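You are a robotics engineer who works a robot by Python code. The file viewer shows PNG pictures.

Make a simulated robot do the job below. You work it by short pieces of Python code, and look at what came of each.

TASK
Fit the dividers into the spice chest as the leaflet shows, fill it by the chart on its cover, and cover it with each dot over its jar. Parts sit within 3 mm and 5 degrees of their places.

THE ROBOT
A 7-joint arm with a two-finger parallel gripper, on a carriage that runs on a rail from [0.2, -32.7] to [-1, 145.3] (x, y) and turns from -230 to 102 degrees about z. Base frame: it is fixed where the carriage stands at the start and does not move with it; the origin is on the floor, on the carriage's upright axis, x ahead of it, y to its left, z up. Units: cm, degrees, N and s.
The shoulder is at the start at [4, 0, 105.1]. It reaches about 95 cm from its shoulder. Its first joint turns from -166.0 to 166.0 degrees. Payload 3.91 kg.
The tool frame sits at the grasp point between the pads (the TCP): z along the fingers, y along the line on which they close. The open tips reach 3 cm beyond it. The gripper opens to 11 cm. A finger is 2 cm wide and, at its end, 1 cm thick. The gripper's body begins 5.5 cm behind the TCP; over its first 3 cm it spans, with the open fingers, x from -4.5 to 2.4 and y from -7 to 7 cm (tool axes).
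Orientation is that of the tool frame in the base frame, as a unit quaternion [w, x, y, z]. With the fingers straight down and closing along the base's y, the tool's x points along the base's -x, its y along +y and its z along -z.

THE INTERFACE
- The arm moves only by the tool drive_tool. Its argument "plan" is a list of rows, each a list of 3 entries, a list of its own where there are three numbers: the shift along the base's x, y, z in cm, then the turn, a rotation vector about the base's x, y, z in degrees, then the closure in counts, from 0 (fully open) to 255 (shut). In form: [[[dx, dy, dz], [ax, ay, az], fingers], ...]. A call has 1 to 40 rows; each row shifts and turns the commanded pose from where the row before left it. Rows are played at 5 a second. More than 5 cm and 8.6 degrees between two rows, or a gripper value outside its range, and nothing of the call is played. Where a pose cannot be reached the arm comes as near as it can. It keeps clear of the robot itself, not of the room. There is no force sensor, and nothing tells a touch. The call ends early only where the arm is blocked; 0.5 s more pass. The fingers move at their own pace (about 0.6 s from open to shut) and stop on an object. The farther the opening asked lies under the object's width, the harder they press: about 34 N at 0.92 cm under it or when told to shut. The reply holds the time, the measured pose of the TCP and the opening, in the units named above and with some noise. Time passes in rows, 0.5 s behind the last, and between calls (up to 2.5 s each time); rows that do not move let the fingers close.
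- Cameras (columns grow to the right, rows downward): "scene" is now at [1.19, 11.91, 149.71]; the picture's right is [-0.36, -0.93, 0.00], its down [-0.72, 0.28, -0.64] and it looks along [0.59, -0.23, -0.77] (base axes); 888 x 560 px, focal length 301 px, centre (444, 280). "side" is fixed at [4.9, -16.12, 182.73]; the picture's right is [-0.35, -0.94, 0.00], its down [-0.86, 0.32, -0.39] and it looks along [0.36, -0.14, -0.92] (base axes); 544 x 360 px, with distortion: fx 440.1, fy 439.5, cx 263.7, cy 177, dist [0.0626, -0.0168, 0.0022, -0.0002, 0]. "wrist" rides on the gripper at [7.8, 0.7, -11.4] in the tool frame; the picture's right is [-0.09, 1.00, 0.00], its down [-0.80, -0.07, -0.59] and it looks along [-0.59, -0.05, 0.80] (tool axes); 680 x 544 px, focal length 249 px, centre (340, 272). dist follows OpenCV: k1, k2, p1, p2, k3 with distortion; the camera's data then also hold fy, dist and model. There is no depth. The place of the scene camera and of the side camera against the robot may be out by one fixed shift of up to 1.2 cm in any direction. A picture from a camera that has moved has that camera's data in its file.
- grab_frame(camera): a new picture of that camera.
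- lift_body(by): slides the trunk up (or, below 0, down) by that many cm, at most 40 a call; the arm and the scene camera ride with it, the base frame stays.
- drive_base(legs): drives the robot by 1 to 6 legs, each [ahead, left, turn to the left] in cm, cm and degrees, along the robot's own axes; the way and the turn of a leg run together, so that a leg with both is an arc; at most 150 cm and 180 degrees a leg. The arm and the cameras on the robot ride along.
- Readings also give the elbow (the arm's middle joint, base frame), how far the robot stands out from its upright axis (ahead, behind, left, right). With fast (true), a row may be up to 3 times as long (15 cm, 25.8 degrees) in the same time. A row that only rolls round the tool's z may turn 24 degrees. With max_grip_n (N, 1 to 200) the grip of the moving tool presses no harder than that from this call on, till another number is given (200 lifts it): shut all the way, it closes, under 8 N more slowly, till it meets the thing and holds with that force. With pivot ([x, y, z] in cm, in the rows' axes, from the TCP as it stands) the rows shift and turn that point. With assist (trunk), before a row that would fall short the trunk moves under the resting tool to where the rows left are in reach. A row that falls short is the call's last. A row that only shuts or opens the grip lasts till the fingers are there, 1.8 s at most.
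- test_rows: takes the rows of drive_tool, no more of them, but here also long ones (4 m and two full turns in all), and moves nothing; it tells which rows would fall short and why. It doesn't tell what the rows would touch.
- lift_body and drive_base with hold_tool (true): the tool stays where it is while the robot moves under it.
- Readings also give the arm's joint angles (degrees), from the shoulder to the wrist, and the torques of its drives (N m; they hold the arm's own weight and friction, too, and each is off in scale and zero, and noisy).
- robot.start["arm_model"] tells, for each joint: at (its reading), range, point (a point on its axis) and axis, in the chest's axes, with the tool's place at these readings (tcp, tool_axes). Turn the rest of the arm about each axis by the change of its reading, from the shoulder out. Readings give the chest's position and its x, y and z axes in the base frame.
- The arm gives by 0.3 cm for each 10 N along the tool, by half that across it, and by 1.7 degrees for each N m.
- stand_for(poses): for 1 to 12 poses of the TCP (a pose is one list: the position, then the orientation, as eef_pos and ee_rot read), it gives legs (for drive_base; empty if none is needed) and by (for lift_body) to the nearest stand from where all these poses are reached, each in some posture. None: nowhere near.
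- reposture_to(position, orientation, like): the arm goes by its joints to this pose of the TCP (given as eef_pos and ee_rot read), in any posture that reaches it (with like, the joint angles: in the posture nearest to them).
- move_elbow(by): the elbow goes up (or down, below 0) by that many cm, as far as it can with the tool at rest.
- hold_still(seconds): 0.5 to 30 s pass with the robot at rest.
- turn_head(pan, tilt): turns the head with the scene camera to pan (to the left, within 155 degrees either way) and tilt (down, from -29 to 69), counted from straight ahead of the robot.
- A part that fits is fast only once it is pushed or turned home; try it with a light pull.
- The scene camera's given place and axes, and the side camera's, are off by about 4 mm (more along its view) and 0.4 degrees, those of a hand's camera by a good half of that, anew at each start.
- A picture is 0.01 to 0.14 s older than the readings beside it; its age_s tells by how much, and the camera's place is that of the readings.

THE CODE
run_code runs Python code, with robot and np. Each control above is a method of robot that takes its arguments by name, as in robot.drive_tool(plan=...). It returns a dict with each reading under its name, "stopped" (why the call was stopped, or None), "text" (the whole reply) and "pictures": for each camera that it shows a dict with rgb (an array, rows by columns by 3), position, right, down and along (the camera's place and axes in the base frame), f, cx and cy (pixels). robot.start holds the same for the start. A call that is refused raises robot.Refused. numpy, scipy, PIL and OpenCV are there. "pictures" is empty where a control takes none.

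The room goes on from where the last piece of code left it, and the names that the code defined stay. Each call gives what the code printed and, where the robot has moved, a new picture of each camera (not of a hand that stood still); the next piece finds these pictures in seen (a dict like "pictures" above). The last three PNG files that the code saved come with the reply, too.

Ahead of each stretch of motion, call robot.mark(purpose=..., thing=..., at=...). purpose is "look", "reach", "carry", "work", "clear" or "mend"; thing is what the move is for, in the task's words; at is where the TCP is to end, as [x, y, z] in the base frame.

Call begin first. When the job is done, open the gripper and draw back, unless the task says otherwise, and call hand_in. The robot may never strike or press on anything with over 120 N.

Request:
begin()

```text
The code runs in /workdir/runs/start0.
t: 0.0
eef_pos: [9.51, -42.18, 110.37]
ee_rot: [0.0, 0.0, 1.0, 0.0]
width: 11.0
joint angles: [88.0, 6.8, 5.8, 107.8, -0.8, 65.4, -82.0]
joint torques: [0.19, -11.71, 0.12, -7.06, -0.05, 0.03, 0.05]
elbow: [4.84, -8.2, 142.27]
trunk travel left (down, up): [-49.6, 9.4]
robot x, y, heading: [-0.08, -0.16, 0.0]
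stands out: [20.9, 20.9, 166.3, 53.8]
chest position: [0.01, 0.05, 105.02]
chest axes: [[1.0, 0.0, 0.0], [0.0, 1.0, 0.0], [0.0, 0.0, 1.0]]
head pan, tilt: [-21.3, 50.3]
at 0 s; pictures: scene, wrist, side
```

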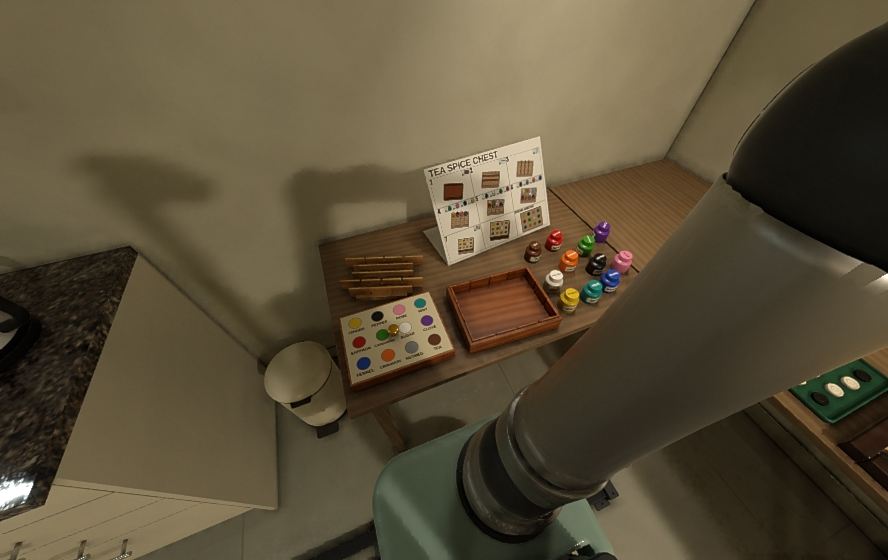

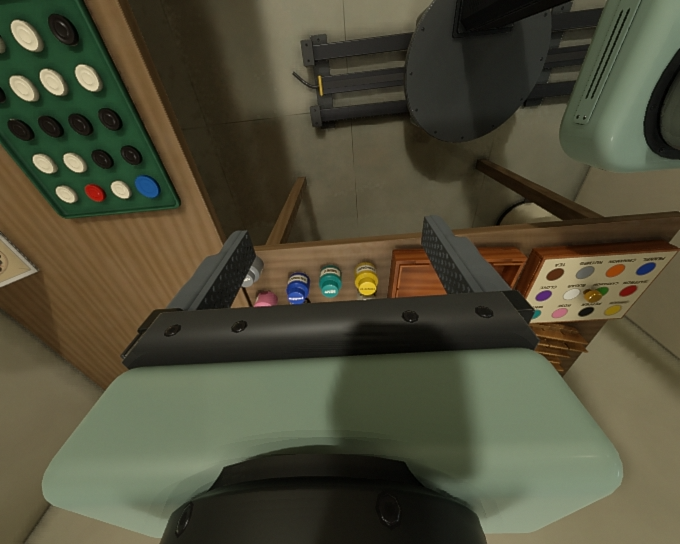

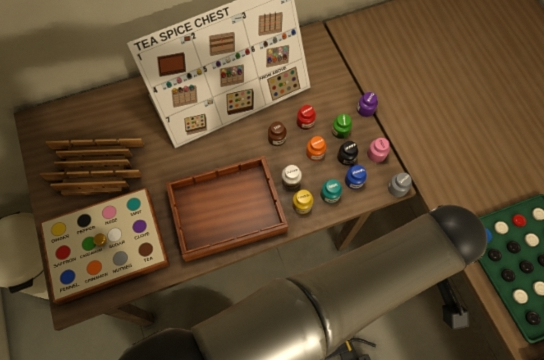

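```python
from PIL import Image
import cv2, json
st=robot.start
print(st.keys())
for k,v in st.items():
    if k not in('pictures','text'): print(k,v)
for k,v in st['pictures'].items():
    print(k,{a:b for a,b in v.items() if a!='rgb'})
def crop(img,box,s,name):
    im=Image.fromarray(img).crop(box); im=im.resize((int(im.width*s),int(im.height*s)),Image.LANCZOS); im.save(name)
P=st['pictures']
crop(P['scene']['rgb'],(410,125,570,275),7,'a.png')
crop(P['side']['rgb'],(120,0,320,150),6,'b.png')
crop(P['side']['rgb'],(30,120,300,310),5,'c.png')
```

```text
dict_keys(['stopped', 'text', 't', 'eef_pos', 'ee_rot', 'width', 'joint angles', 'joint torques', 'elbow', 'trunk travel left (down, up)', 'robot x, y, heading', 'stands out', 'chest position', 'chest axes', 'head pan, tilt', 'pictures', 'arm_model'])
stopped None
t 0.0
eef_pos [9.51, -42.18, 110.37]
ee_rot [0.0, 0.0, 1.0, 0.0]
width 11.0
joint angles [88.0, 6.8, 5.8, 107.8, -0.8, 65.4, -82.0]
joint torques [0.19, -11.71, 0.12, -7.06, -0.05, 0.03, 0.05]
elbow [4.84, -8.2, 142.27]
trunk travel left (down, up) [-49.6, 9.4]
robot x, y, heading [-0.08, -0.16, 0.0]
stands out [20.9, 20.9, 166.3, 53.8]
chest position [0.01, 0.05, 105.02]
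chest axes [[1.0, 0.0, 0.0], [0.0, 1.0, 0.0], [0.0, 0.0, 1.0]]
head pan, tilt [-21.3, 50.3]
arm_model {'at': [88.05, 6.83, 5.77, 107.8, -0.75, 65.41, -82.0], 'range': [[-164.0, 164.0], [-84.0, 118.0], [-147.0, 147.0], [2.0, 147.0], [-164.0, 164.0], [-115.0, 115.0], [-172.0, 172.0]], 'point': [[4.0, 0.0, -16.0], [4.0, 0.0, 0.0], [4.05, -1.36, 11.32], [4.66, -8.24, 37.28], [6.29, -20.18, 35.92], [9.38, -42.22, 25.73], [9.38, -42.22, 18.73]], 'axis': [[0.0, 0.0, -1.0], [0.9994, 0.0341, 0.0], [0.0041, -0.1189, 0.9929], [0.991, 0.1337, 0.012], [0.1265, -0.9004, -0.4162], [0.9903, 0.1391, 0.0001], [0.0, 0.0001, -1.0]], 'slides': [False, False, False, False, False, False, False], 'tcp': [9.39, -42.22, 5.23], 'tool_axes': [[-1.0, 0.0001, 0.0], [0.0001, 1.0, 0.0001], [0.0, 0.0001, -1.0]]}
scene {'position': array([  1.19,  11.91, 149.71]), 'right': array([-0.3634, -0.9317,  0.    ]), 'down': array([-0.717 ,  0.2796, -0.6386]), 'along': array([ 0.5949, -0.232 , -0.7696]), 'f': 301.0, 'cx': 444.0, 'cy': 280.0, 'age_s': 0.038}
wrist {'position': array([  1.62, -41.63, 121.69]), 'right': array([ 0.0881,  0.9961, -0.    ]), 'down': array([ 0.8011, -0.0707,  0.5943]), 'along': array([ 0.592 , -0.0524, -0.8042]), 'f': 248.8, 'cx': 340.0, 'cy': 272.0, 'age_s': 0.035}
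side {'position': array([  4.9 , -16.12, 182.73]), 'right': array([-0.3497, -0.9369,  0.    ]), 'down': array([-0.8629,  0.3221, -0.3895]), 'along': array([ 0.3649, -0.1362, -0.921 ]), 'f': 440.1, 'cx': 263.7, 'cy': 177.0, 'fy': 439.5, 'dist': array([ 0.0626, -0.0168,  0.0022, -0.0002,  0.    ]), 'model': 'radial', 'age_s': 0.095}
at 0 s; pictures: a.png, b.png, c.png
```

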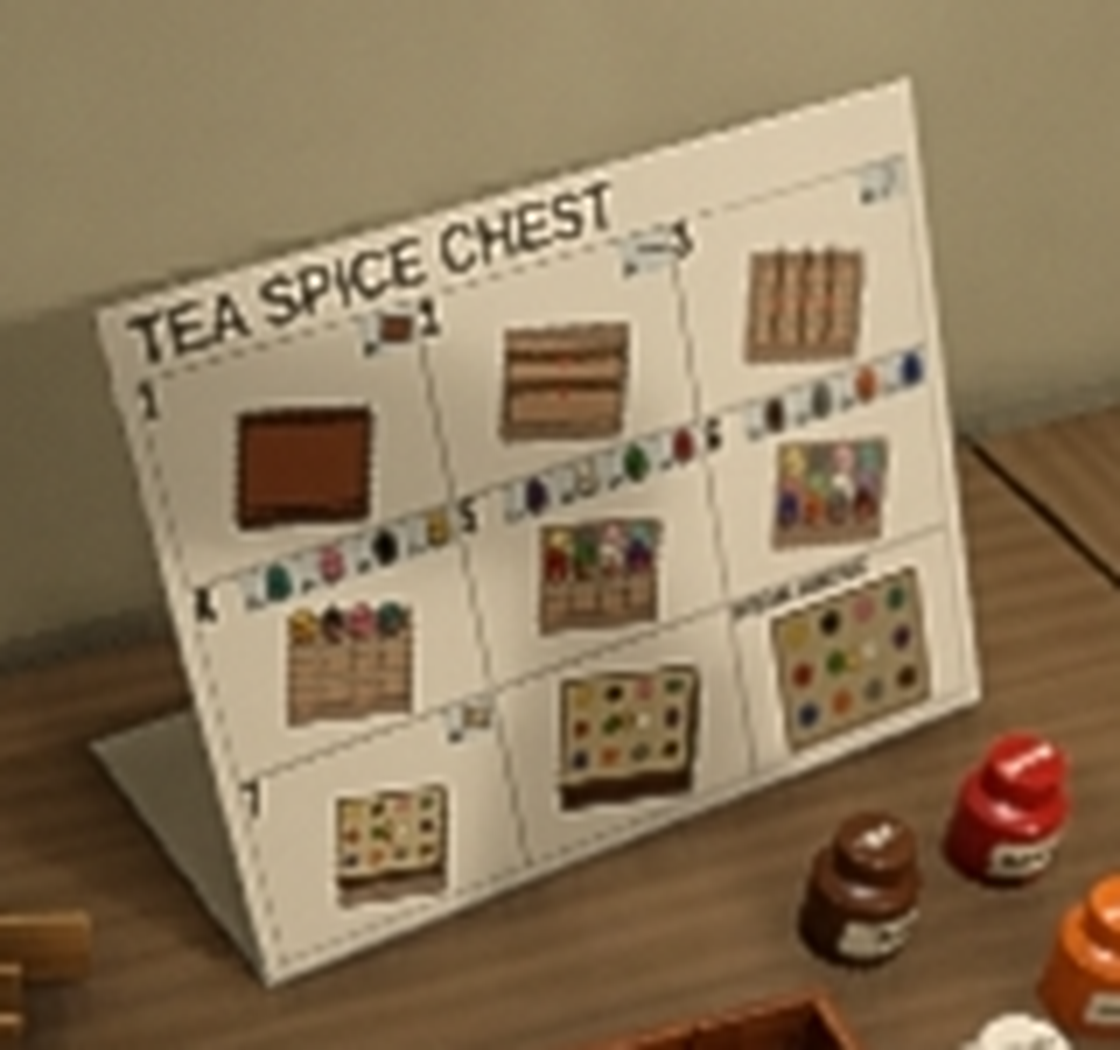

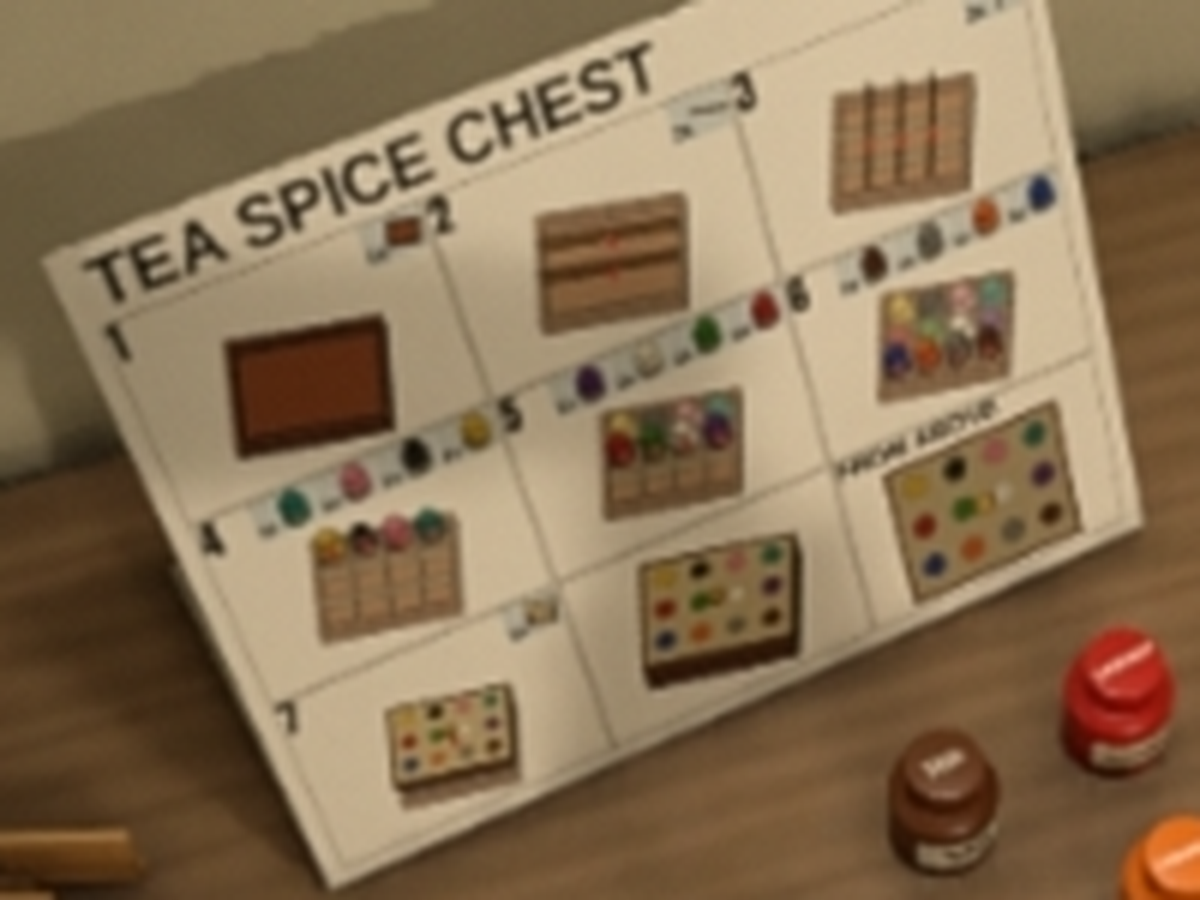

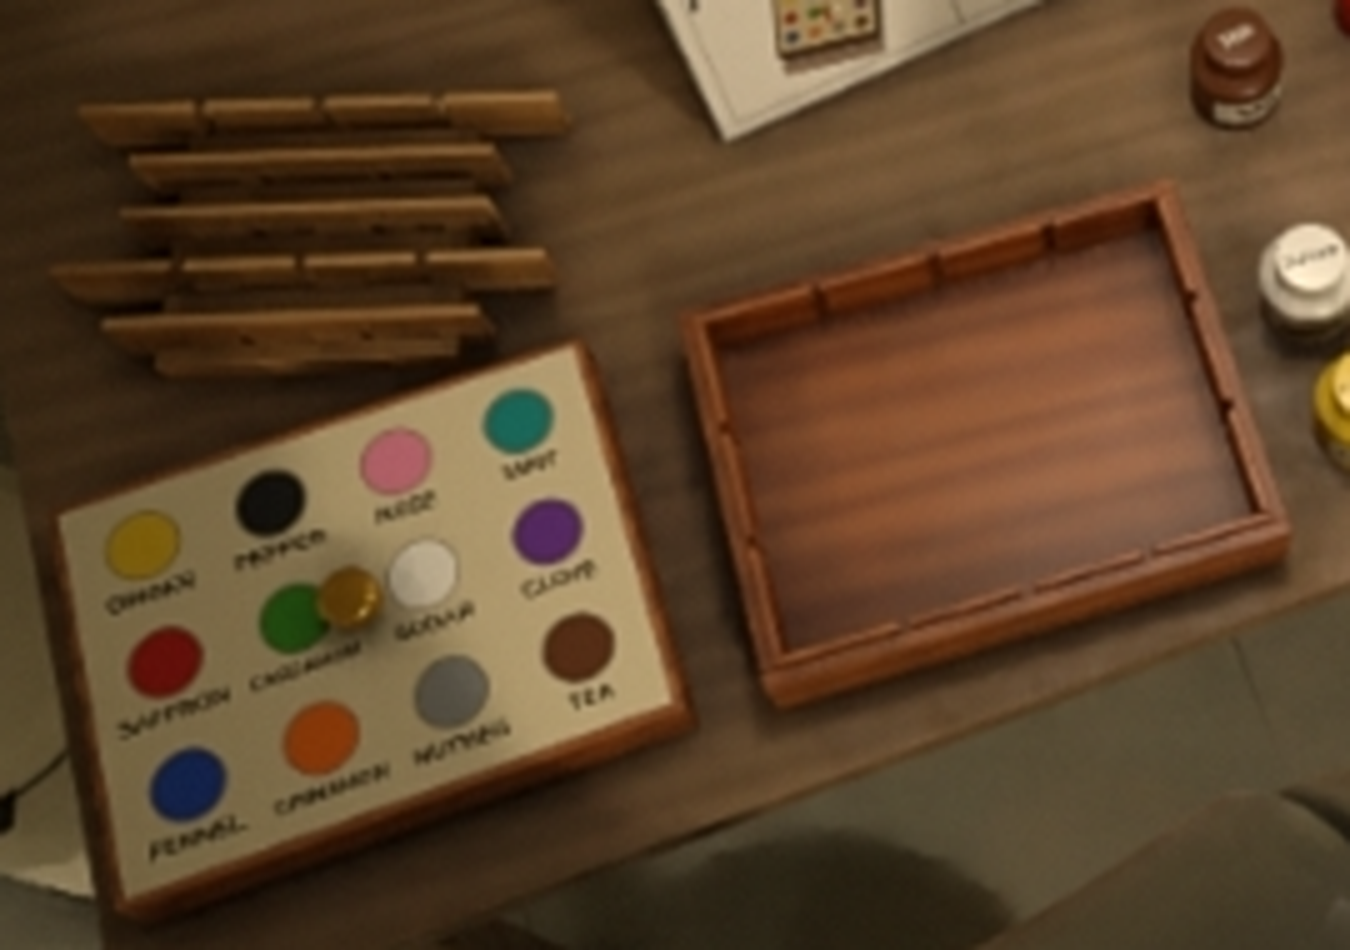

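```python
def grab(cam,n=8):
    ims=[];
    for i in range(n):
        r=robot.grab_frame(camera=cam); p=r['pictures'][cam]; ims.append(p['rgb'].astype(np.float32))
    p=dict(p); p['rgb']=np.clip(np.mean(ims,0)+0.5,0,255).astype(np.uint8); p['f32']=np.mean(ims,0)
    return p
S0=grab('scene');D0=grab('side');W0=grab('wrist')
print({a:b for a,b in S0.items() if a not in('rgb','f32')})
def crop(img,box,s,name,gam=1.0):
    a=img
    if gam!=1: a=(255*(img/255.)**gam).astype(np.uint8)
    im=Image.fromarray(a).crop(box); im=im.resize((int(im.width*s),int(im.height*s)),Image.BICUBIC); im.save(name)
crop(S0['rgb'],(330,240,470,400),8,'a.png',0.8)
crop(S0['rgb'],(430,210,650,360),6,'b.png',0.8)
crop(D0['rgb'],(250,80,430,230),7,'c.png',0.8)
```

```text
{'position': array([  1.19,  11.91, 149.71]), 'right': array([-0.3634, -0.9317,  0.    ]), 'down': array([-0.717 ,  0.2796, -0.6386]), 'along': array([ 0.5949, -0.232 , -0.7696]), 'f': 301.0, 'cx': 444.0, 'cy': 280.0, 'age_s': 0.038}
at 0 s; pictures: a.png, b.png, c.png
```

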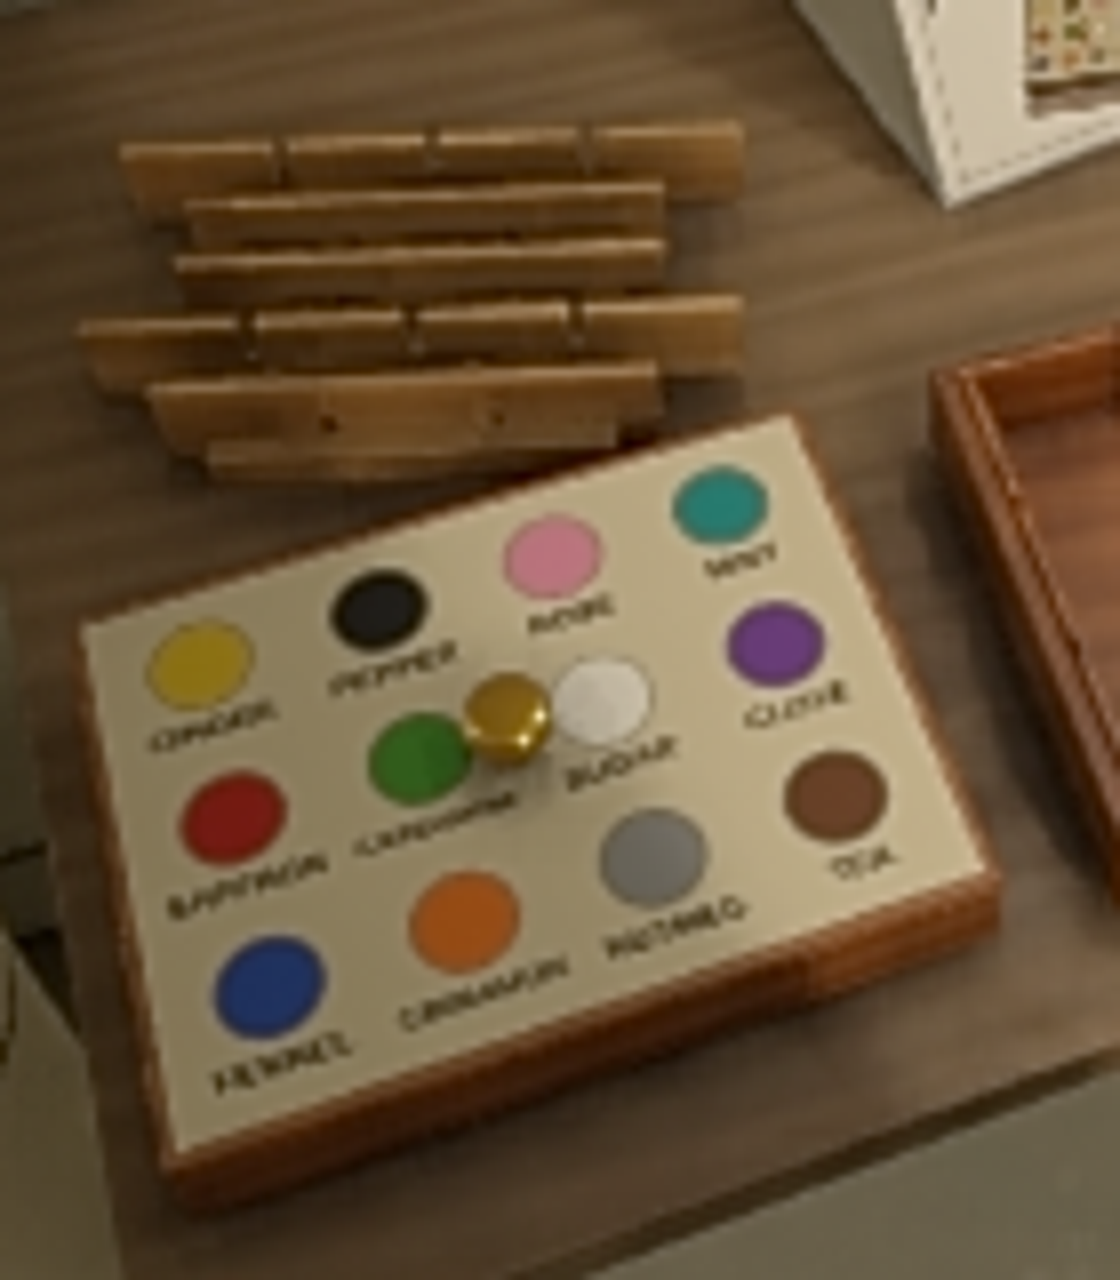

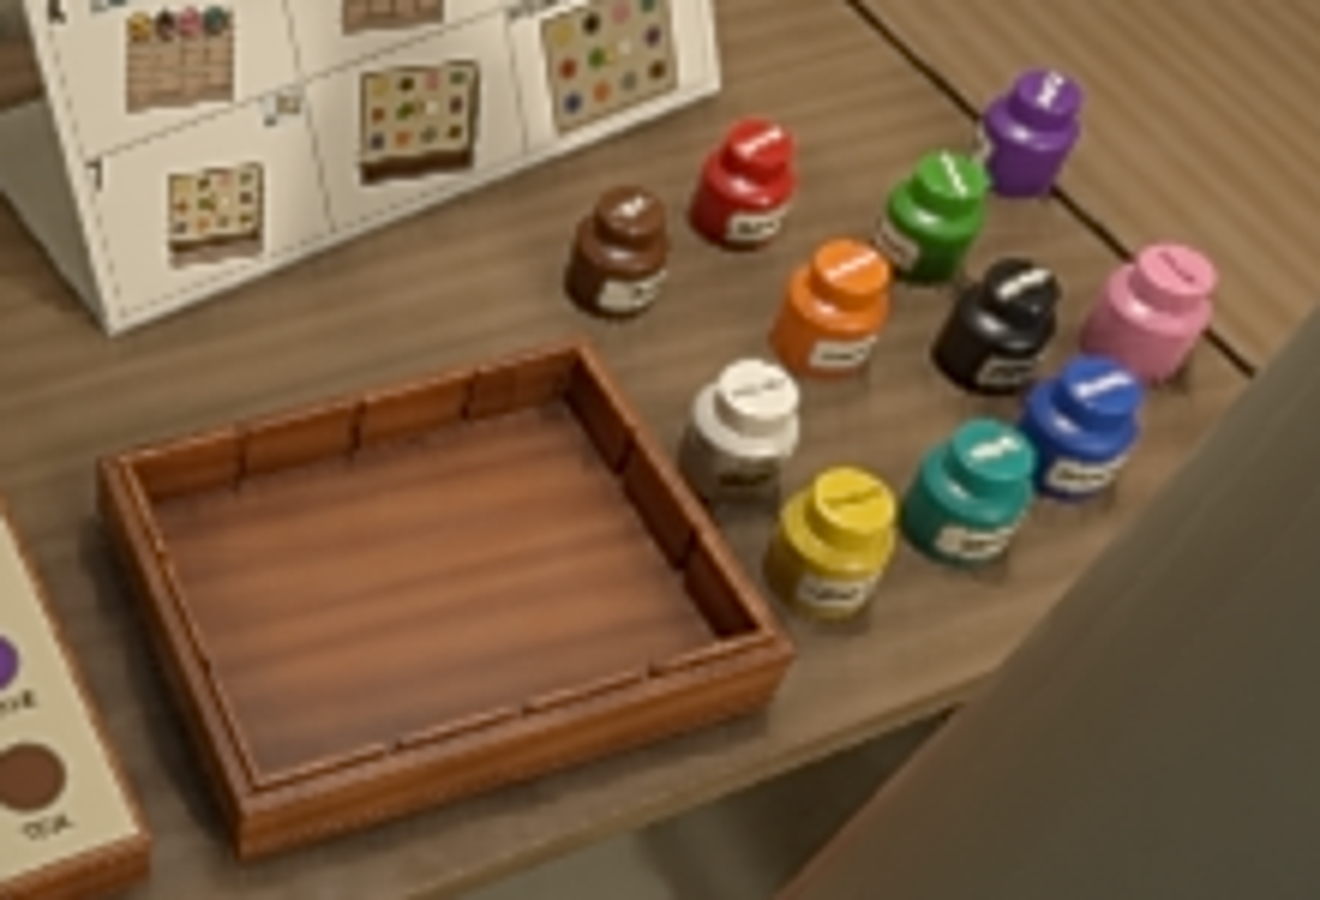

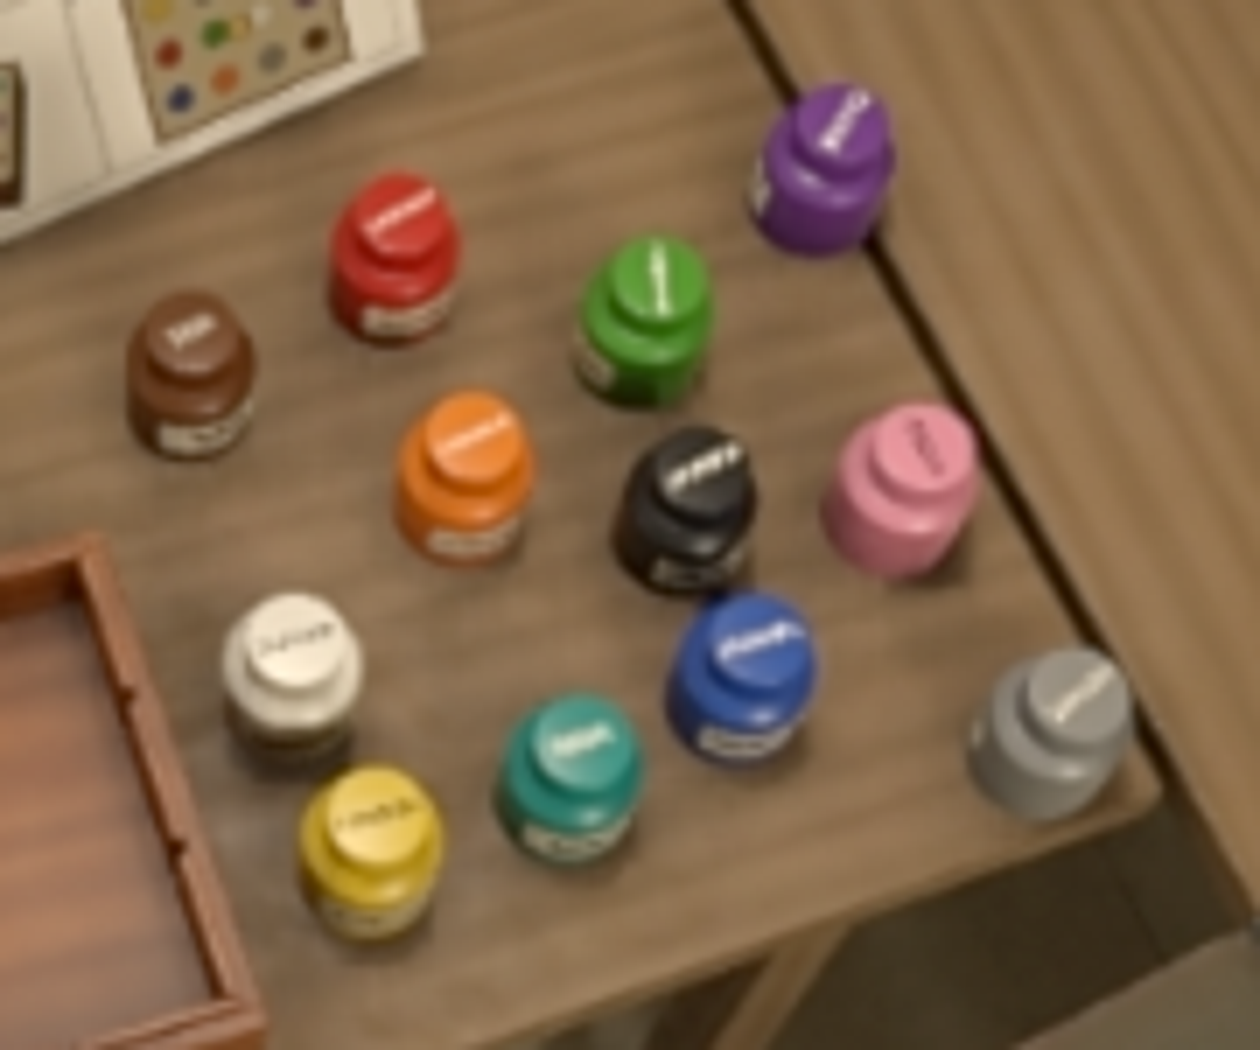

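```python
from scipy.spatial.transform import Rotation as Rot
from scipy.optimize import least_squares
np.set_printoptions(precision=2,suppress=True,linewidth=160)
def camR(c):
    R=np.array([c['right'],c['down'],c['along']],float)
    u,s,vt=np.linalg.svd(R); return u@vt
def proj(c,X):
    X=np.atleast_2d(np.asarray(X,float)); q=(X-c['position'])@camR(c).T
    x=q[:,0]/q[:,2]; y=q[:,1]/q[:,2]
    if 'dist' in c:
        k1,k2,p1,p2,k3=c['dist']; r2=x*x+y*y; d=1+k1*r2+k2*r2**2+k3*r2**3
        x,y=x*d+2*p1*x*y+p2*(r2+2*x*x), y*d+p1*(r2+2*y*y)+2*p2*x*y
    return np.c_[c['f']*x+c['cx'],c.get('fy',c['f'])*y+c['cy']]
def ray(c,uv):
    uv=np.atleast_2d(np.asarray(uv,float))
    K=np.array([[c['f'],0,c['cx']],[0,c.get('fy',c['f']),c['cy']],[0,0,1]])
    n=cv2.undistortPoints(uv.reshape(-1,1,2),K,np.asarray(c.get('dist',np.zeros(5)),float)).reshape(-1,2)
    d=np.c_[n,np.ones(len(n))]@camR(c); return d/np.linalg.norm(d,axis=1)[:,None]
def onz(c,uv,z):
    d=ray(c,uv); t=(z-c['position'][2])/d[:,2]; return c['position']+d*t[:,None]
def tri(obs):
    A=np.zeros((3,3));b=np.zeros(3)
    for c,uv in obs:
        d=ray(c,uv)[0]; M=np.eye(3)-np.outer(d,d); A+=M; b+=M@c['position']
    X=np.linalg.solve(A,b)
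    return X,[ (proj(c,X)[0]-uv).round(1) for c,uv in obs]
# pixel convention: continuous coords (pixel i spans i..i+1)
def cr(p,box,s): return np.array([box[0]+p[0]/s,box[1]+p[1]/s])
dS={'ginger':(199,664),'pepper':(379,609),'rose':(552,556),'mint':(720,504),'saffron':(234,818),'cardamom':(420,758),'sugar':(601,701),'clove':(776,644),'fennel':(271,986),'cinnamon':(464,920),'nutmeg':(653,857),'tea':(835,796)}
dD={'ginger':(143,545),'pepper':(271,502),'rose':(396,461),'mint':(519,421),'saffron':(166,662),'cardamom':(296,618),'sugar':(423,574),'clove':(548,531),'fennel':(188,783),'cinnamon':(321,737),'nutmeg':(452,692),'tea':(579,647)}
for k in dS:
    print(k,*tri([(S0,cr(dS[k],(330,240),8)),(D0,cr(dD[k],(30,120),5))]))
jS={'tea':(630,209),'saffron':(762,142),'clove':(1049,93),'cardamom':(952,176),'cinnamon':(852,265),'pepper':(1024,282),'rose':(1178,267),'sugar':(758,388),'ginger':(855,498),'mint':(993,449),'fennel':(1104,383)}
jD={'tea':(190,331),'saffron':(400,213),'clove':(845,122),'cardamom':(660,277),'cinnamon':(472,436),'pepper':(703,468),'rose':(925,447),'sugar':(296,640),'ginger':(377,815),'mint':(582,741),'fennel':(760,640)}
for k in jS:
    print(k,*tri([(S0,cr(jS[k],(430,210),6)),(D0,cr(jD[k],(250,80),7))]))
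crop(W0['rgb'],(230,230,680,400),3,'a.png',0.8)
crop(D0['rgb'],(155,145,300,275),9,'b.png',0.8)
crop(D0['rgb'],(35,125,155,205),11,'c.png',0.8)
```

```text
ginger [49.75 18.83 80.39] [array([-0.8, -0.5]), array([1. , 0.5])]
pepper [49.56 12.73 80.67] [array([-0.9, -0.6]), array([1.2, 0.6])]
rose [49.33  6.69 80.98] [array([-1. , -0.7]), array([1.2, 0.8])]
mint [49.09  0.68 81.31] [array([-0.9, -0.8]), array([1.2, 0.8])]
saffron [43.81 18.89 80.14] [array([-0.9, -0.6]), array([1.1, 0.6])]
cardamom [43.57 12.81 80.52] [array([-1. , -0.7]), array([1.2, 0.7])]
sugar [43.4   6.76 80.78] [array([-1.1, -0.9]), array([1.3, 0.9])]
clove [43.21  0.73 81.11] [array([-1.2, -1. ]), array([1.4, 1.1])]
fennel [37.9  19.   79.91] [array([-1.1, -0.8]), array([1.3, 0.8])]
cinnamon [37.69 12.92 80.28] [array([-1.1, -0.9]), array([1.2, 0.9])]
nutmeg [37.46  6.82 80.61] [array([-1.1, -1. ]), array([1.2, 1. ])]
tea [37.3  0.8 80.9] [array([-1.2, -1.1]), array([1.3, 1.2])]
tea [ 54.61 -38.71  85.18] [array([-1.4, -1.2]), array([1.6, 1.5])]
saffron [ 56.11 -47.53  85.75] [array([-1.6, -1.3]), array([1.8, 1.8])]
clove [ 53.79 -64.24  85.86] [array([-1.8, -1.5]), array([1.9, 2.1])]
cardamom [ 50.36 -55.26  85.68] [array([-1.7, -1.4]), array([1.8, 1.9])]
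cinnamon [ 46.79 -46.37  85.74] [array([-1.7, -1.4]), array([1.7, 1.9])]
pepper [ 42.68 -53.37  85.91] [array([-1.8, -1.6]), array([1.8, 2.1])]
rose [ 40.58 -60.81  86.21] [array([-1.9, -1.6]), array([1.9, 2.2])]
sugar [ 41.93 -37.71  85.22] [array([-1.5, -1.4]), array([1.6, 1.7])]
ginger [ 34.85 -37.82  85.39] [array([-1.9, -1.7]), array([1.8, 2.2])]
mint [ 34.84 -45.31  85.55] [array([-1.9, -1.7]), array([1.8, 2.2])]
fennel [ 35.97 -52.37  85.98] [array([-2. , -1.7]), array([1.9, 2.3])]
at 0 s; pictures: a.png, b.png, c.png
```

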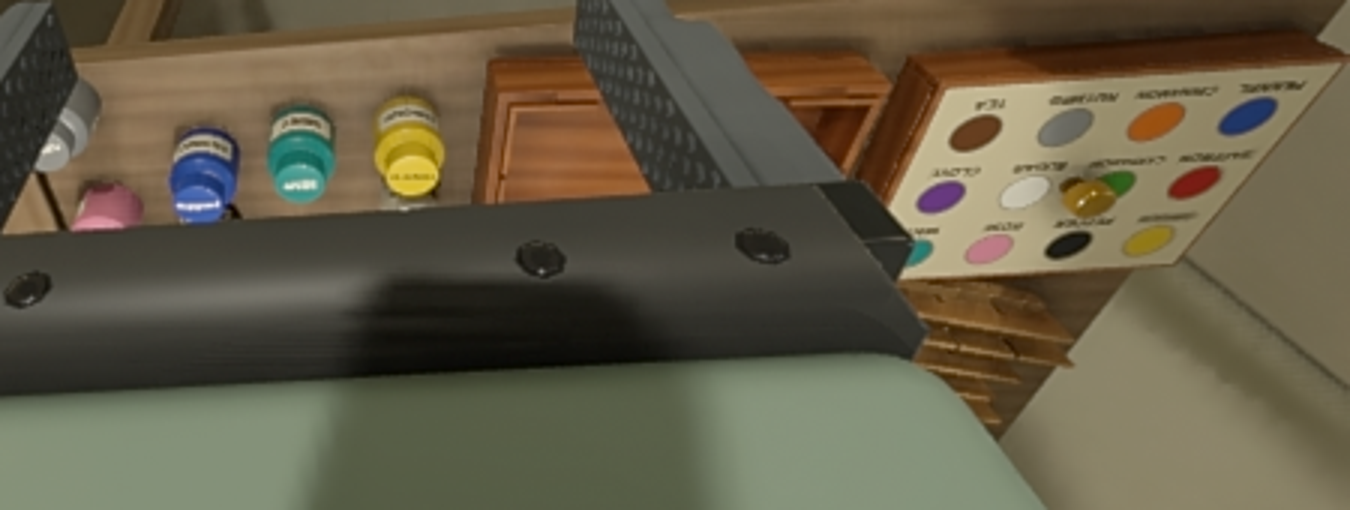

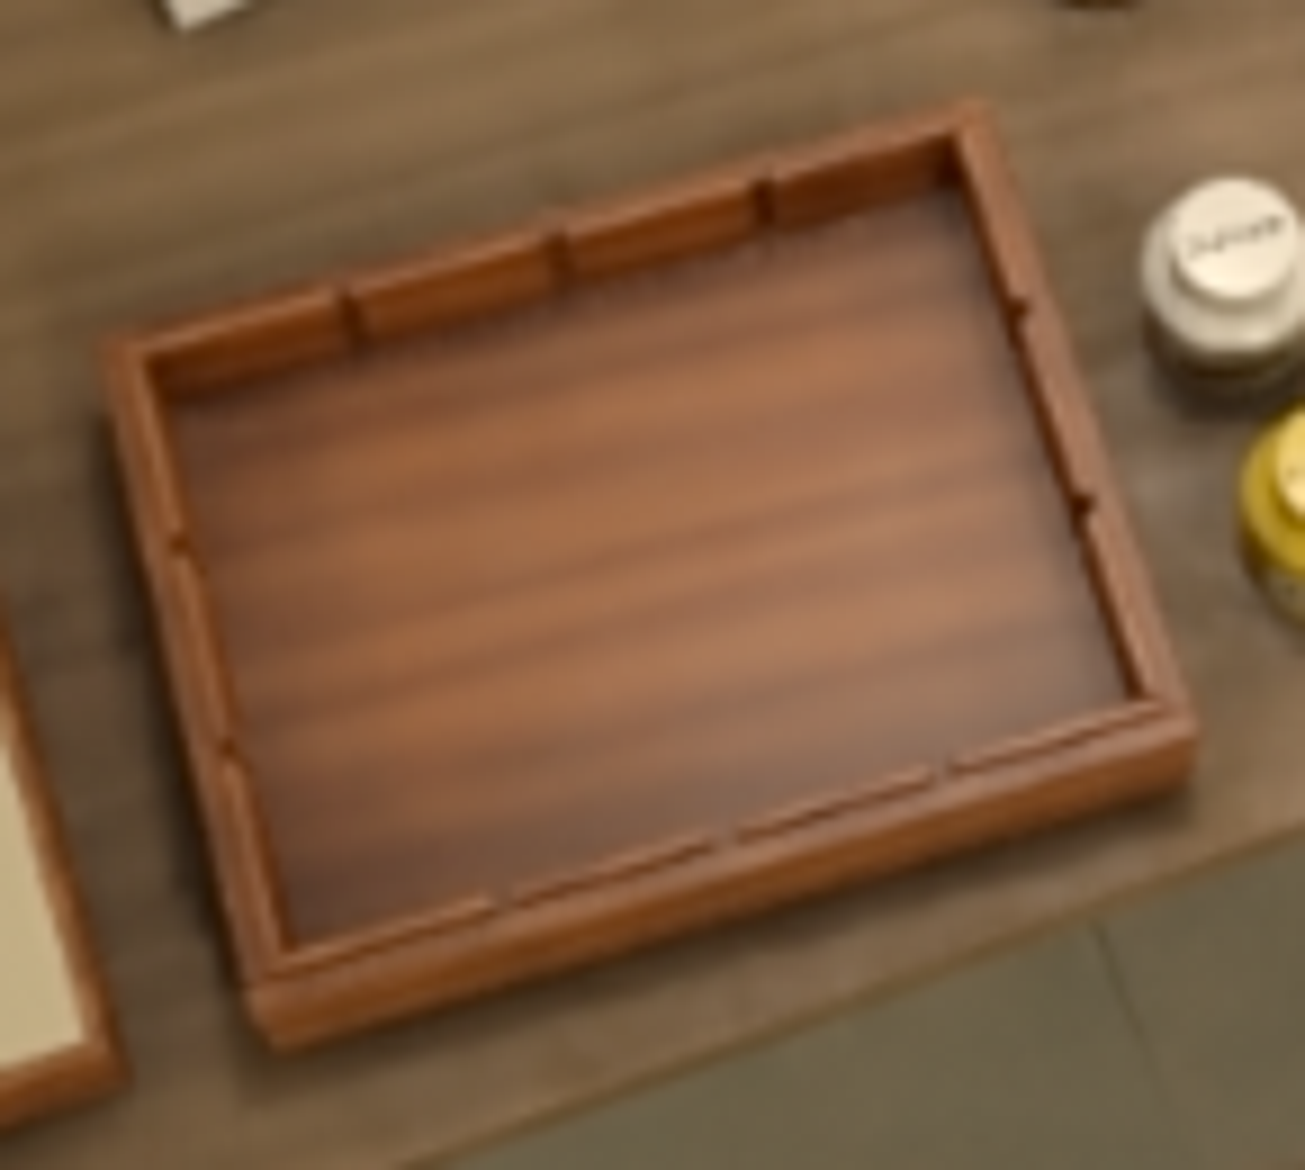

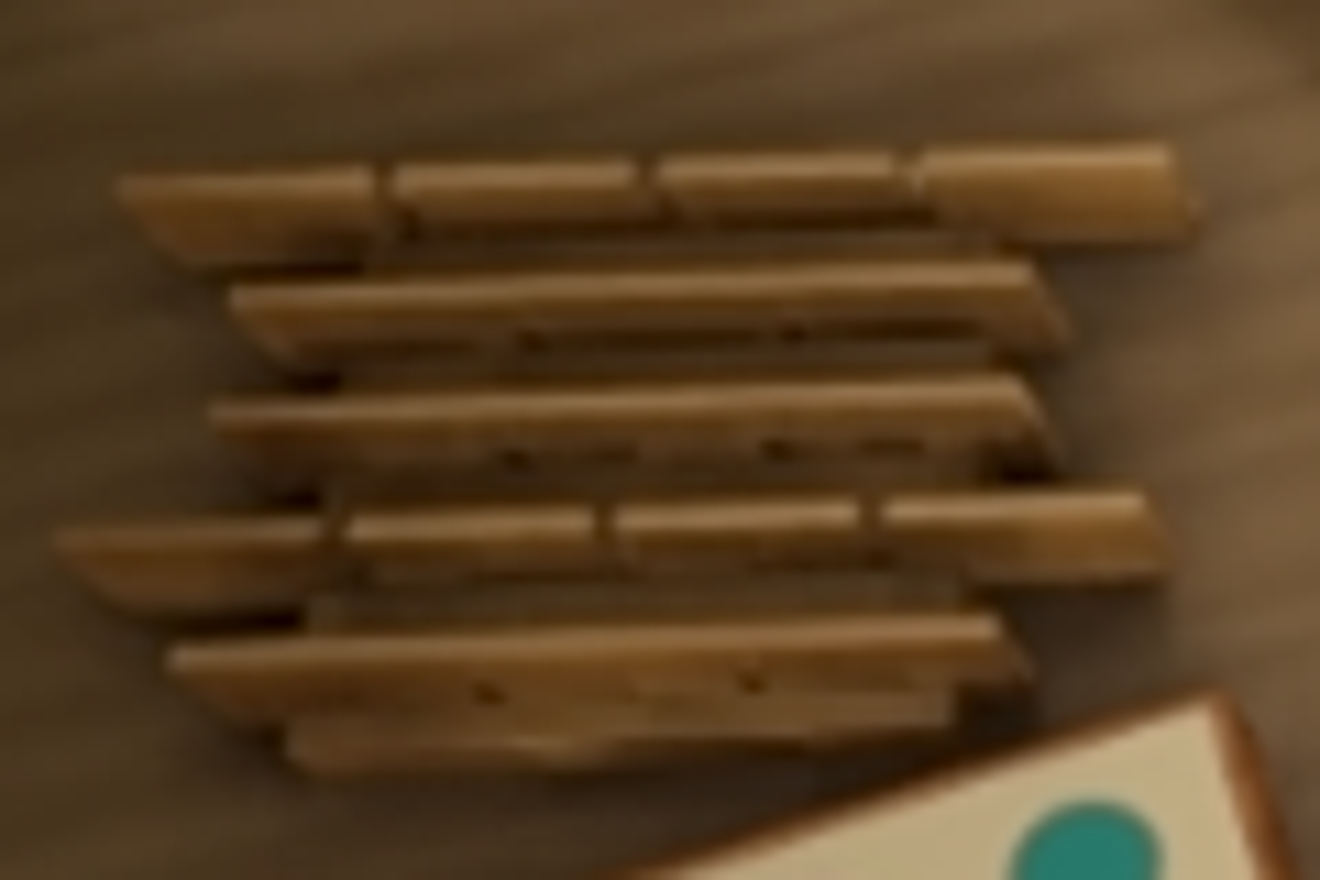

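```python
dW={'ginger':(1148,241),'pepper':(1068,245),'rose':(989,249),'saffron':(1194,183),'sugar':(1025,192),'clove':(941,197),'fennel':(1248,117),'cinnamon':(1156,122),'nutmeg':(1065,128),'tea':(975,133)}
jW={'ginger':(413,176),'mint':(301,184),'fennel':(199,206)}
def adj(c,p):
    c=dict(c); R=camR(c)@Rot.from_rotvec(np.radians(p[3:6])).as_matrix().T
    c['position']=c['position']+p[:3]; c['right'],c['down'],c['along']=R; return c
names=list(dS); jn=list(jS)
def dotpos(q):
    x,y,z,a,px,py=q; a=np.radians(a); u=np.array([np.cos(a),np.sin(a),0]); v=np.array([-np.sin(a),np.cos(a),0])
    return {n:np.array([x,y,z])+u*px*(1-i//4)+v*py*(1.5-i%4) for i,n in enumerate(names)}
def res(p):
    S=adj(S0,p[:6]);D=adj(D0,p[6:12]);W=adj(W0,p[12:18]); dp=dotpos(p[18:24]); r=[]
    for n in names:
        r+=list((proj(S,dp[n])[0]-cr(dS[n],(330,240),8))/.2); r+=list((proj(D,dp[n])[0]-cr(dD[n],(30,120),5))/.2)
        if n in dW: r+=list((proj(W,dp[n])[0]-cr(dW[n],(230,230),3))/.3)
    for i,n in enumerate(jn):
        X=np.r_[p[25+2*i:27+2*i],p[24]]
        r+=list((proj(S,X)[0]-cr(jS[n],(430,210),6))/.35); r+=list((proj(D,X)[0]-cr(jD[n],(250,80),7))/.35)
        if n in jW: r+=list((proj(W,X)[0]-cr(jW[n],(230,230),3))/.5)
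    r+=list(p[:3]/.8)+list(p[3:6]/.4)+list(p[6:9]/.8)+list(p[9:12]/.4)+list(p[12:15]/.2)+list(p[15:18]/.25)
    return np.array(r)
p0=np.r_[np.zeros(18),43.5,9.8,80.5,0,6,6,85,np.ravel([onz(D0,cr(jD[n],(250,80),7),85)[0,:2] for n in jn])]
sol=least_squares(res,p0); p=sol.x; print(np.sqrt(np.mean(sol.fun**2))); print(p[:18].reshape(3,6)); print(p[18:25])
cov=np.linalg.inv(sol.jac.T@sol.jac); print(np.sqrt(np.diag(cov))[18:27])
S1=adj(S0,p[:6]);D1=adj(D0,p[6:12]);pS=p[:6];pD=p[6:12]
J={n:np.r_[p[25+2*i:27+2*i],p[24]] for i,n in enumerate(jn)}
J['nutmeg']=onz(D1,cr((1078,696),(250,80),7),p[24])[0]
for n in J: print(n,J[n])
# chest outer top corners
cS=[(100,460),(586,337),(794,652),(243,805)]; cD=[(102,345),(980,97),(1197,725),(248,998)]
for a,b in zip(cS,cD): print('chest',*tri([(S1,cr(a,(430,210),6)),(D1,cr(b,(155,145),9))]))
print('chest bottom',*tri([(S1,cr((240,862),(430,210),6)),(D1,cr((280,1052),(155,145),9))]))
print('chest bottom',*tri([(S1,cr((772,708),(430,210),6)),(D1,cr((1188,785),(155,145),9))]))
vS=[((120,151),(742,127)),((186,207),(663,188)),((174,264),(665,245)),((78,329),(743,302)),((149,391),(656,367))]
vD=[((116,186),(1170,155)),((230,296),(1031,271)),((208,412),(1021,383)),((52,541),(1144,503)),((166,657),(997,627))]
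for a,b in zip(vS,vD):
    E=[tri([(S1,cr(a[i],(330,240),8)),(D1,cr(b[i],(35,125),11))])[0] for i in (0,1)]
    d=E[0]-E[1]; print('div',E[0],E[1],(E[0]+E[1])/2,np.linalg.norm(d).round(2),np.degrees(np.arctan2(d[1],d[0])).round(1))
print('knob',*tri([(S1,cr((508,712),(330,240),8)),(D1,cr((350,596),(30,120),5))]))
print('leaflet',*tri([(S1,cr((272,987),(410,125),7)),(D1,cr((332,889),(120,0),6))]))
print('leaflet',*tri([(S1,cr((982,699),(410,125),7)),(D1,cr((1143,525),(120,0),6))]))
print('leaflet top',*tri([(S1,cr((97,312),(410,125),7)),(D1,cr((43,260),(120,0),6))]))
```

```text
0.40772395319581684
[[ 0.2  -0.07 -1.21  0.28 -0.08  0.21]
 [-0.54 -0.28  0.73 -0.01  0.28 -0.17]
 [ 0.02  0.02  0.03 -0.1  -0.01 -0.02]]
[43.46 10.01 79.51 -0.54  6.06  6.07 82.21]
[0.52 0.53 0.55 0.21 0.06 0.06 0.58 0.68 0.3 ]
tea [ 55.82 -39.7   82.21]
saffron [ 57.73 -49.09  82.21]
clove [ 55.42 -66.52  82.21]
cardamom [ 51.74 -57.08  82.21]
cinnamon [ 48.07 -47.89  82.21]
pepper [ 43.89 -55.26  82.21]
rose [ 41.85 -63.21  82.21]
sugar [ 42.78 -38.69  82.21]
ginger [ 35.55 -38.89  82.21]
mint [ 35.6  -46.7   82.21]
fennel [ 36.96 -54.25  82.21]
nutmeg [ 31.06 -63.76  82.21]
chest [51.86 -8.15 79.91] [array([0.2, 0.2]), array([-0.2, -0.2])]
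chest [ 50.11 -33.93  80.33] [array([-0.1, -0.1]), array([0.1, 0.1])]
chest [ 30.6  -32.85  79.95] [array([-0.2, -0.2]), array([0.2, 0.2])]
chest [32.44 -6.84 80.33] [array([-0.1, -0.1]), array([0.1, 0.1])]
chest bottom [31.95 -6.8  75.95] [array([-0., -0.]), array([0., 0.])]
chest bottom [ 30.03 -32.57  76.21] [array([-0.2, -0.2]), array([0.2, 0.2])]
div [73.91 17.65 80.  ] [66.08 -5.55 80.13] [69.99  6.05 80.07] 24.48 71.4
div [70.25 15.79 79.74] [64.36 -1.7  79.85] [67.31  7.04 79.8 ] 18.46 71.4
div [67.31 16.74 79.95] [61.46 -0.84 79.97] [64.38  7.95 79.96] 18.52 71.6
div [65.23 20.56 80.09] [57.45 -2.7  80.17] [61.34  8.93 80.13] 24.53 71.5
div [61.45 18.66 80.05] [55.63  1.21 80.18] [58.54  9.93 80.12] 18.4 71.6
knob [42.91  9.98 81.4 ] [array([0.1, 0.1]), array([-0.1, -0.1])]
leaflet [ 62.57 -13.01  76.05] [array([-0.2, -0.1]), array([0.2, 0.2])]
leaflet [ 67.31 -54.68  76.72] [array([-0.1, -0.1]), array([0.1, 0.1])]
leaflet top [ 77.62 -11.15 102.32] [array([0., 0.]), array([-0., -0.])]
at 0 s; pictures: none, as the robot has not moved
```

```python
np.set_printoptions(precision=3,suppress=True,linewidth=160)
for i in range(4):
    r=robot.grab_frame(camera='wrist'); w=r['pictures']['wrist']
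    print({k:v for k,v in r.items() if k not in('pictures','text')}, w['position'],w['right'],w['along'])
print(r['text'])
def Rtool(phi): # fingers down, tool x at heading phi
    a=np.radians(phi); x=np.array([np.cos(a),np.sin(a),0]); z=np.array([0,0,-1.]); return np.c_[x,np.cross(z,x),z]
def q2R(q): return Rot.from_quat([q[1],q[2],q[3],q[0]]).as_matrix()
t=robot.test_rows(plan=[[[20,15,-8],[0,0,20],0],[[20,20,-6],[0,0,30],100],[[11.8,16,-6],[0,0,21.5],200],[[0,0,-9],[0,0,0],200],[[8.7,-3,0],[0,0,0],200],[[-26,-26,0],[0,0,14.5],200],[[0,0,0],[0,0,-90],200],[[-10,-43,0],[0,0,0],200],[[22,-3,0],[0,0,0],200]])
print(t['text'])
```

```text
{'stopped': None, 'taken': ''} [  1.62 -41.63 121.69] [ 0.088  0.996 -0.   ] [ 0.592 -0.052 -0.804]
{'stopped': None, 'taken': ''} [  1.62 -41.63 121.69] [ 0.088  0.996 -0.   ] [ 0.592 -0.052 -0.804]
{'stopped': None, 'taken': ''} [  1.62 -41.63 121.69] [ 0.088  0.996 -0.   ] [ 0.592 -0.052 -0.804]
{'stopped': None, 'taken': ''} [  1.62 -41.63 121.69] [ 0.088  0.996 -0.   ] [ 0.592 -0.052 -0.804]
taken
would fall short: row 9 (row 9: the arm is stretched; short by 14.8 cm and 0.0 degrees; no clear posture reaches the last pose from here; with assist the robot looks for a place from which the rows are in reach)
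at 0 s; pictures: scene, wrist, side
```

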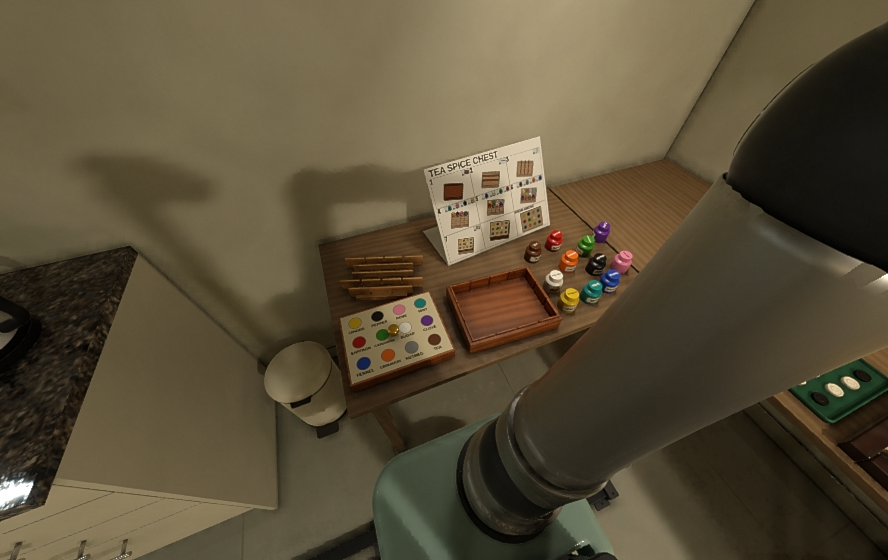

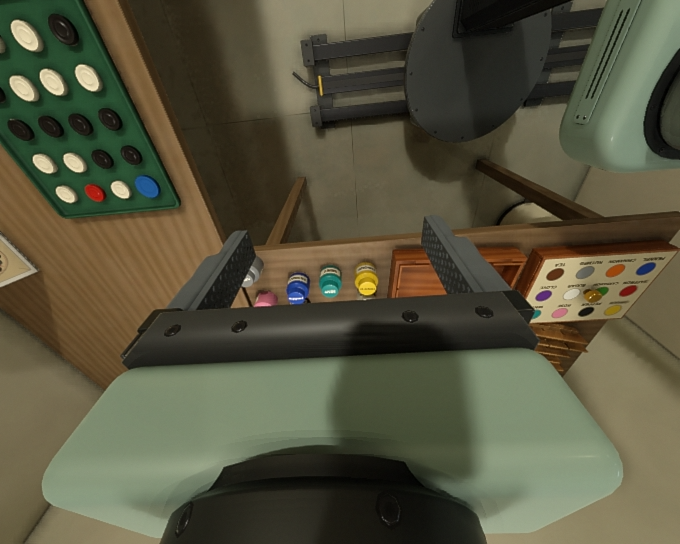

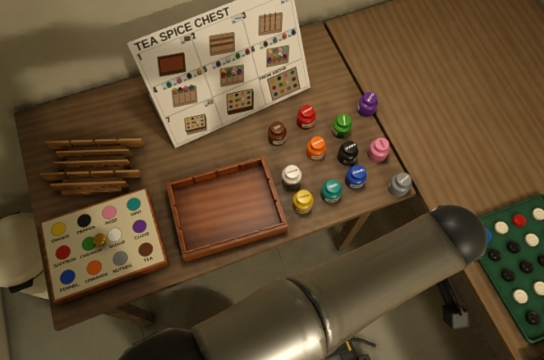

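```python
class St: pass
cur=St(); cur.p=np.array([9.42,-42.27,110.3]); cur.phi=180.; cur.g=0
LOG=[]; VIEWS=[]
def G(w): return float(np.clip(255*(1-w/11.),0,255))
def mkrows(wps,blend=4.,vmax=4.6,wmax=8.3,acc=1.7,vend=None,start=None):
    """wps: list of (pos,phi,grip[,vmax]); smooth path with rounded corners"""
    s0=start or (cur.p,cur.phi,cur.g)
    Q=[np.r_[s0[0],s0[1],s0[2],wps[0][3] if len(wps[0])>3 else vmax]]+[np.r_[w[0],w[1],w[2],w[3] if len(w)>3 else vmax] for w in wps]
    Q=np.array(Q,float); k=vmax/wmax
    L=lambda a,b:max(np.linalg.norm(a[:3]-b[:3]),abs(a[3]-b[3])*k,1e-6)
    bl=blend if hasattr(blend,'__len__') else [blend]*len(Q)
    pts=[];last=Q[0].copy()
    def line(a,b,v):
        n=max(2,int(L(a,b)/0.03))
        for t in np.linspace(0,1,n,endpoint=False):
            q=a+(b-a)*t; q[5]=v; pts.append(q)
    for i in range(1,len(Q)):
        if i<len(Q)-1:
            l0,l1=L(Q[i-1],Q[i]),L(Q[i],Q[i+1]); b=bl[i-1]
            a=Q[i]+(Q[i-1]-Q[i])*min(b/l0,0.5 if i>1 else 0.9); c=Q[i]+(Q[i+1]-Q[i])*min(b/l1,0.5 if i<len(Q)-2 else 0.9)
            line(last,a,Q[i][5])
            for t in np.linspace(0,1,max(2,int(2*b/0.03)),endpoint=False):
                q=(1-t)**2*a+2*t*(1-t)*Q[i]+t*t*c; q[5]=Q[i][5]*(1-t)+Q[i+1][5]*t; pts.append(q)
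            last=c
        else: line(last,Q[i],Q[i][5])
    pts.append(Q[-1]); pts=np.array(pts)
    ds=np.maximum(np.maximum(np.linalg.norm(np.diff(pts[:,:3],axis=0),axis=1),np.abs(np.diff(pts[:,3]))*k),1e-9)
    v=pts[:,5].copy(); v[0]=0.3; v[-1]=0.3 if vend is None else vend
    for i in range(len(ds)): v[i+1]=min(v[i+1],np.sqrt(v[i]**2+2*acc*ds[i]))
    for i in range(len(ds)-1,-1,-1): v[i]=min(v[i],np.sqrt(v[i+1]**2+2*acc*ds[i]))
    T=np.r_[0,np.cumsum(2*ds/(v[1:]+v[:-1]))]; n=max(1,int(np.ceil(T[-1])))
    R=np.array([np.interp(np.linspace(0,T[-1],n+1),T,pts[:,j]) for j in range(5)]).T
    d=np.diff(R,axis=0)
    return [[[float(x) for x in d[i,:3]],[0.,0.,float(d[i,3])],int(round(R[i+1,4]))] for i in range(n)]
Rm=Rtool(180).T@camR(W0).T   # camera axes in tool frame (columns)
tm=np.array([7.79,0.69,-11.4])
def toolpose(w):
    R=camR(w).T@Rm.T; return w['position']-R@tm,R
def play(rows,**kw):
    global last
    r=robot.drive_tool(plan=rows,**kw); last=r
    cur.p=cur.p+np.sum([x[0] for x in rows],0); cur.phi+=sum(x[1][2] for x in rows); cur.g=rows[-1][2]
    w=robot.grab_frame(camera='wrist')['pictures']['wrist']; tp,tR=toolpose(w)
    e=np.degrees(Rot.from_matrix(tR@Rtool(cur.phi).T).as_rotvec())
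    LOG.append((cur.p.copy(),cur.phi,r['eef_pos'],r['ee_rot'],tp,tR,r['joint angles'],r['joint torques']))
    print(f"n={len(rows)} t={r['t']} stop={r['stopped']} cmd={cur.p.round(2)} phi={cur.phi:.2f} eef={r['eef_pos']} camtool-cmd={(tp-cur.p).round(2)} roterr={e.round(2)} w={r['width']}\n   q={r['joint angles']} tau={r['joint torques']}")
    return r
def go(wps,kw={},**k): return play(mkrows(wps,**k),**kw)
def view(tag,n=4):
    w=grab('wrist',n); w['tag']=tag; VIEWS.append(w); return w
robot.mark(purpose='reach',thing='long divider',at=[61.3,8.9,81.4])
go([((38.0,-21.5,100),215,100)])
v1=view('over chest')
print(last['text'])
crop(v1['rgb'],(130,0,550,320),3,'a.png',0.8)
```

```text
n=11 t=2.9 stop=None cmd=[ 38.  -21.5 100. ] phi=215.00 eef=[38.02, -21.19, 100.15] camtool-cmd=[0.13 0.33 0.11] roterr=[0.06 0.19 0.17] w=6.7
   q=[58.0, 12.1, 28.9, 120.8, -7.8, 49.0, -59.6] tau=[0.35, -11.38, 0.11, -5.63, -0.05, -0.01, -0.01]
t: 2.9
eef_pos: [38.02, -21.19, 100.15]
ee_rot: [-0.001, -0.302, 0.953, 0.001]
width: 6.7
joint angles: [58.0, 12.1, 28.9, 120.8, -7.8, 49.0, -59.6]
joint torques: [0.35, -11.38, 0.11, -5.63, -0.05, -0.01, -0.01]
elbow: [11.36, -8.34, 141.52]
joints allow a turn about the tool's z of: [240.0, -170.0]
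trunk travel left (down, up): [-49.6, 9.4]
robot x, y, heading: [-0.08, -0.16, 0.0]
stands out: [43.9, 20.9, 166.3, 53.8]
chest position: [0.01, 0.06, 105.0]
chest axes: [[1.0, 0.0, 0.0], [0.0, 1.0, -0.0001], [0.0, 0.0001, 1.0]]
head pan, tilt: [-21.3, 50.3]
at 3 s; pictures: scene, wrist, side, a.png
```

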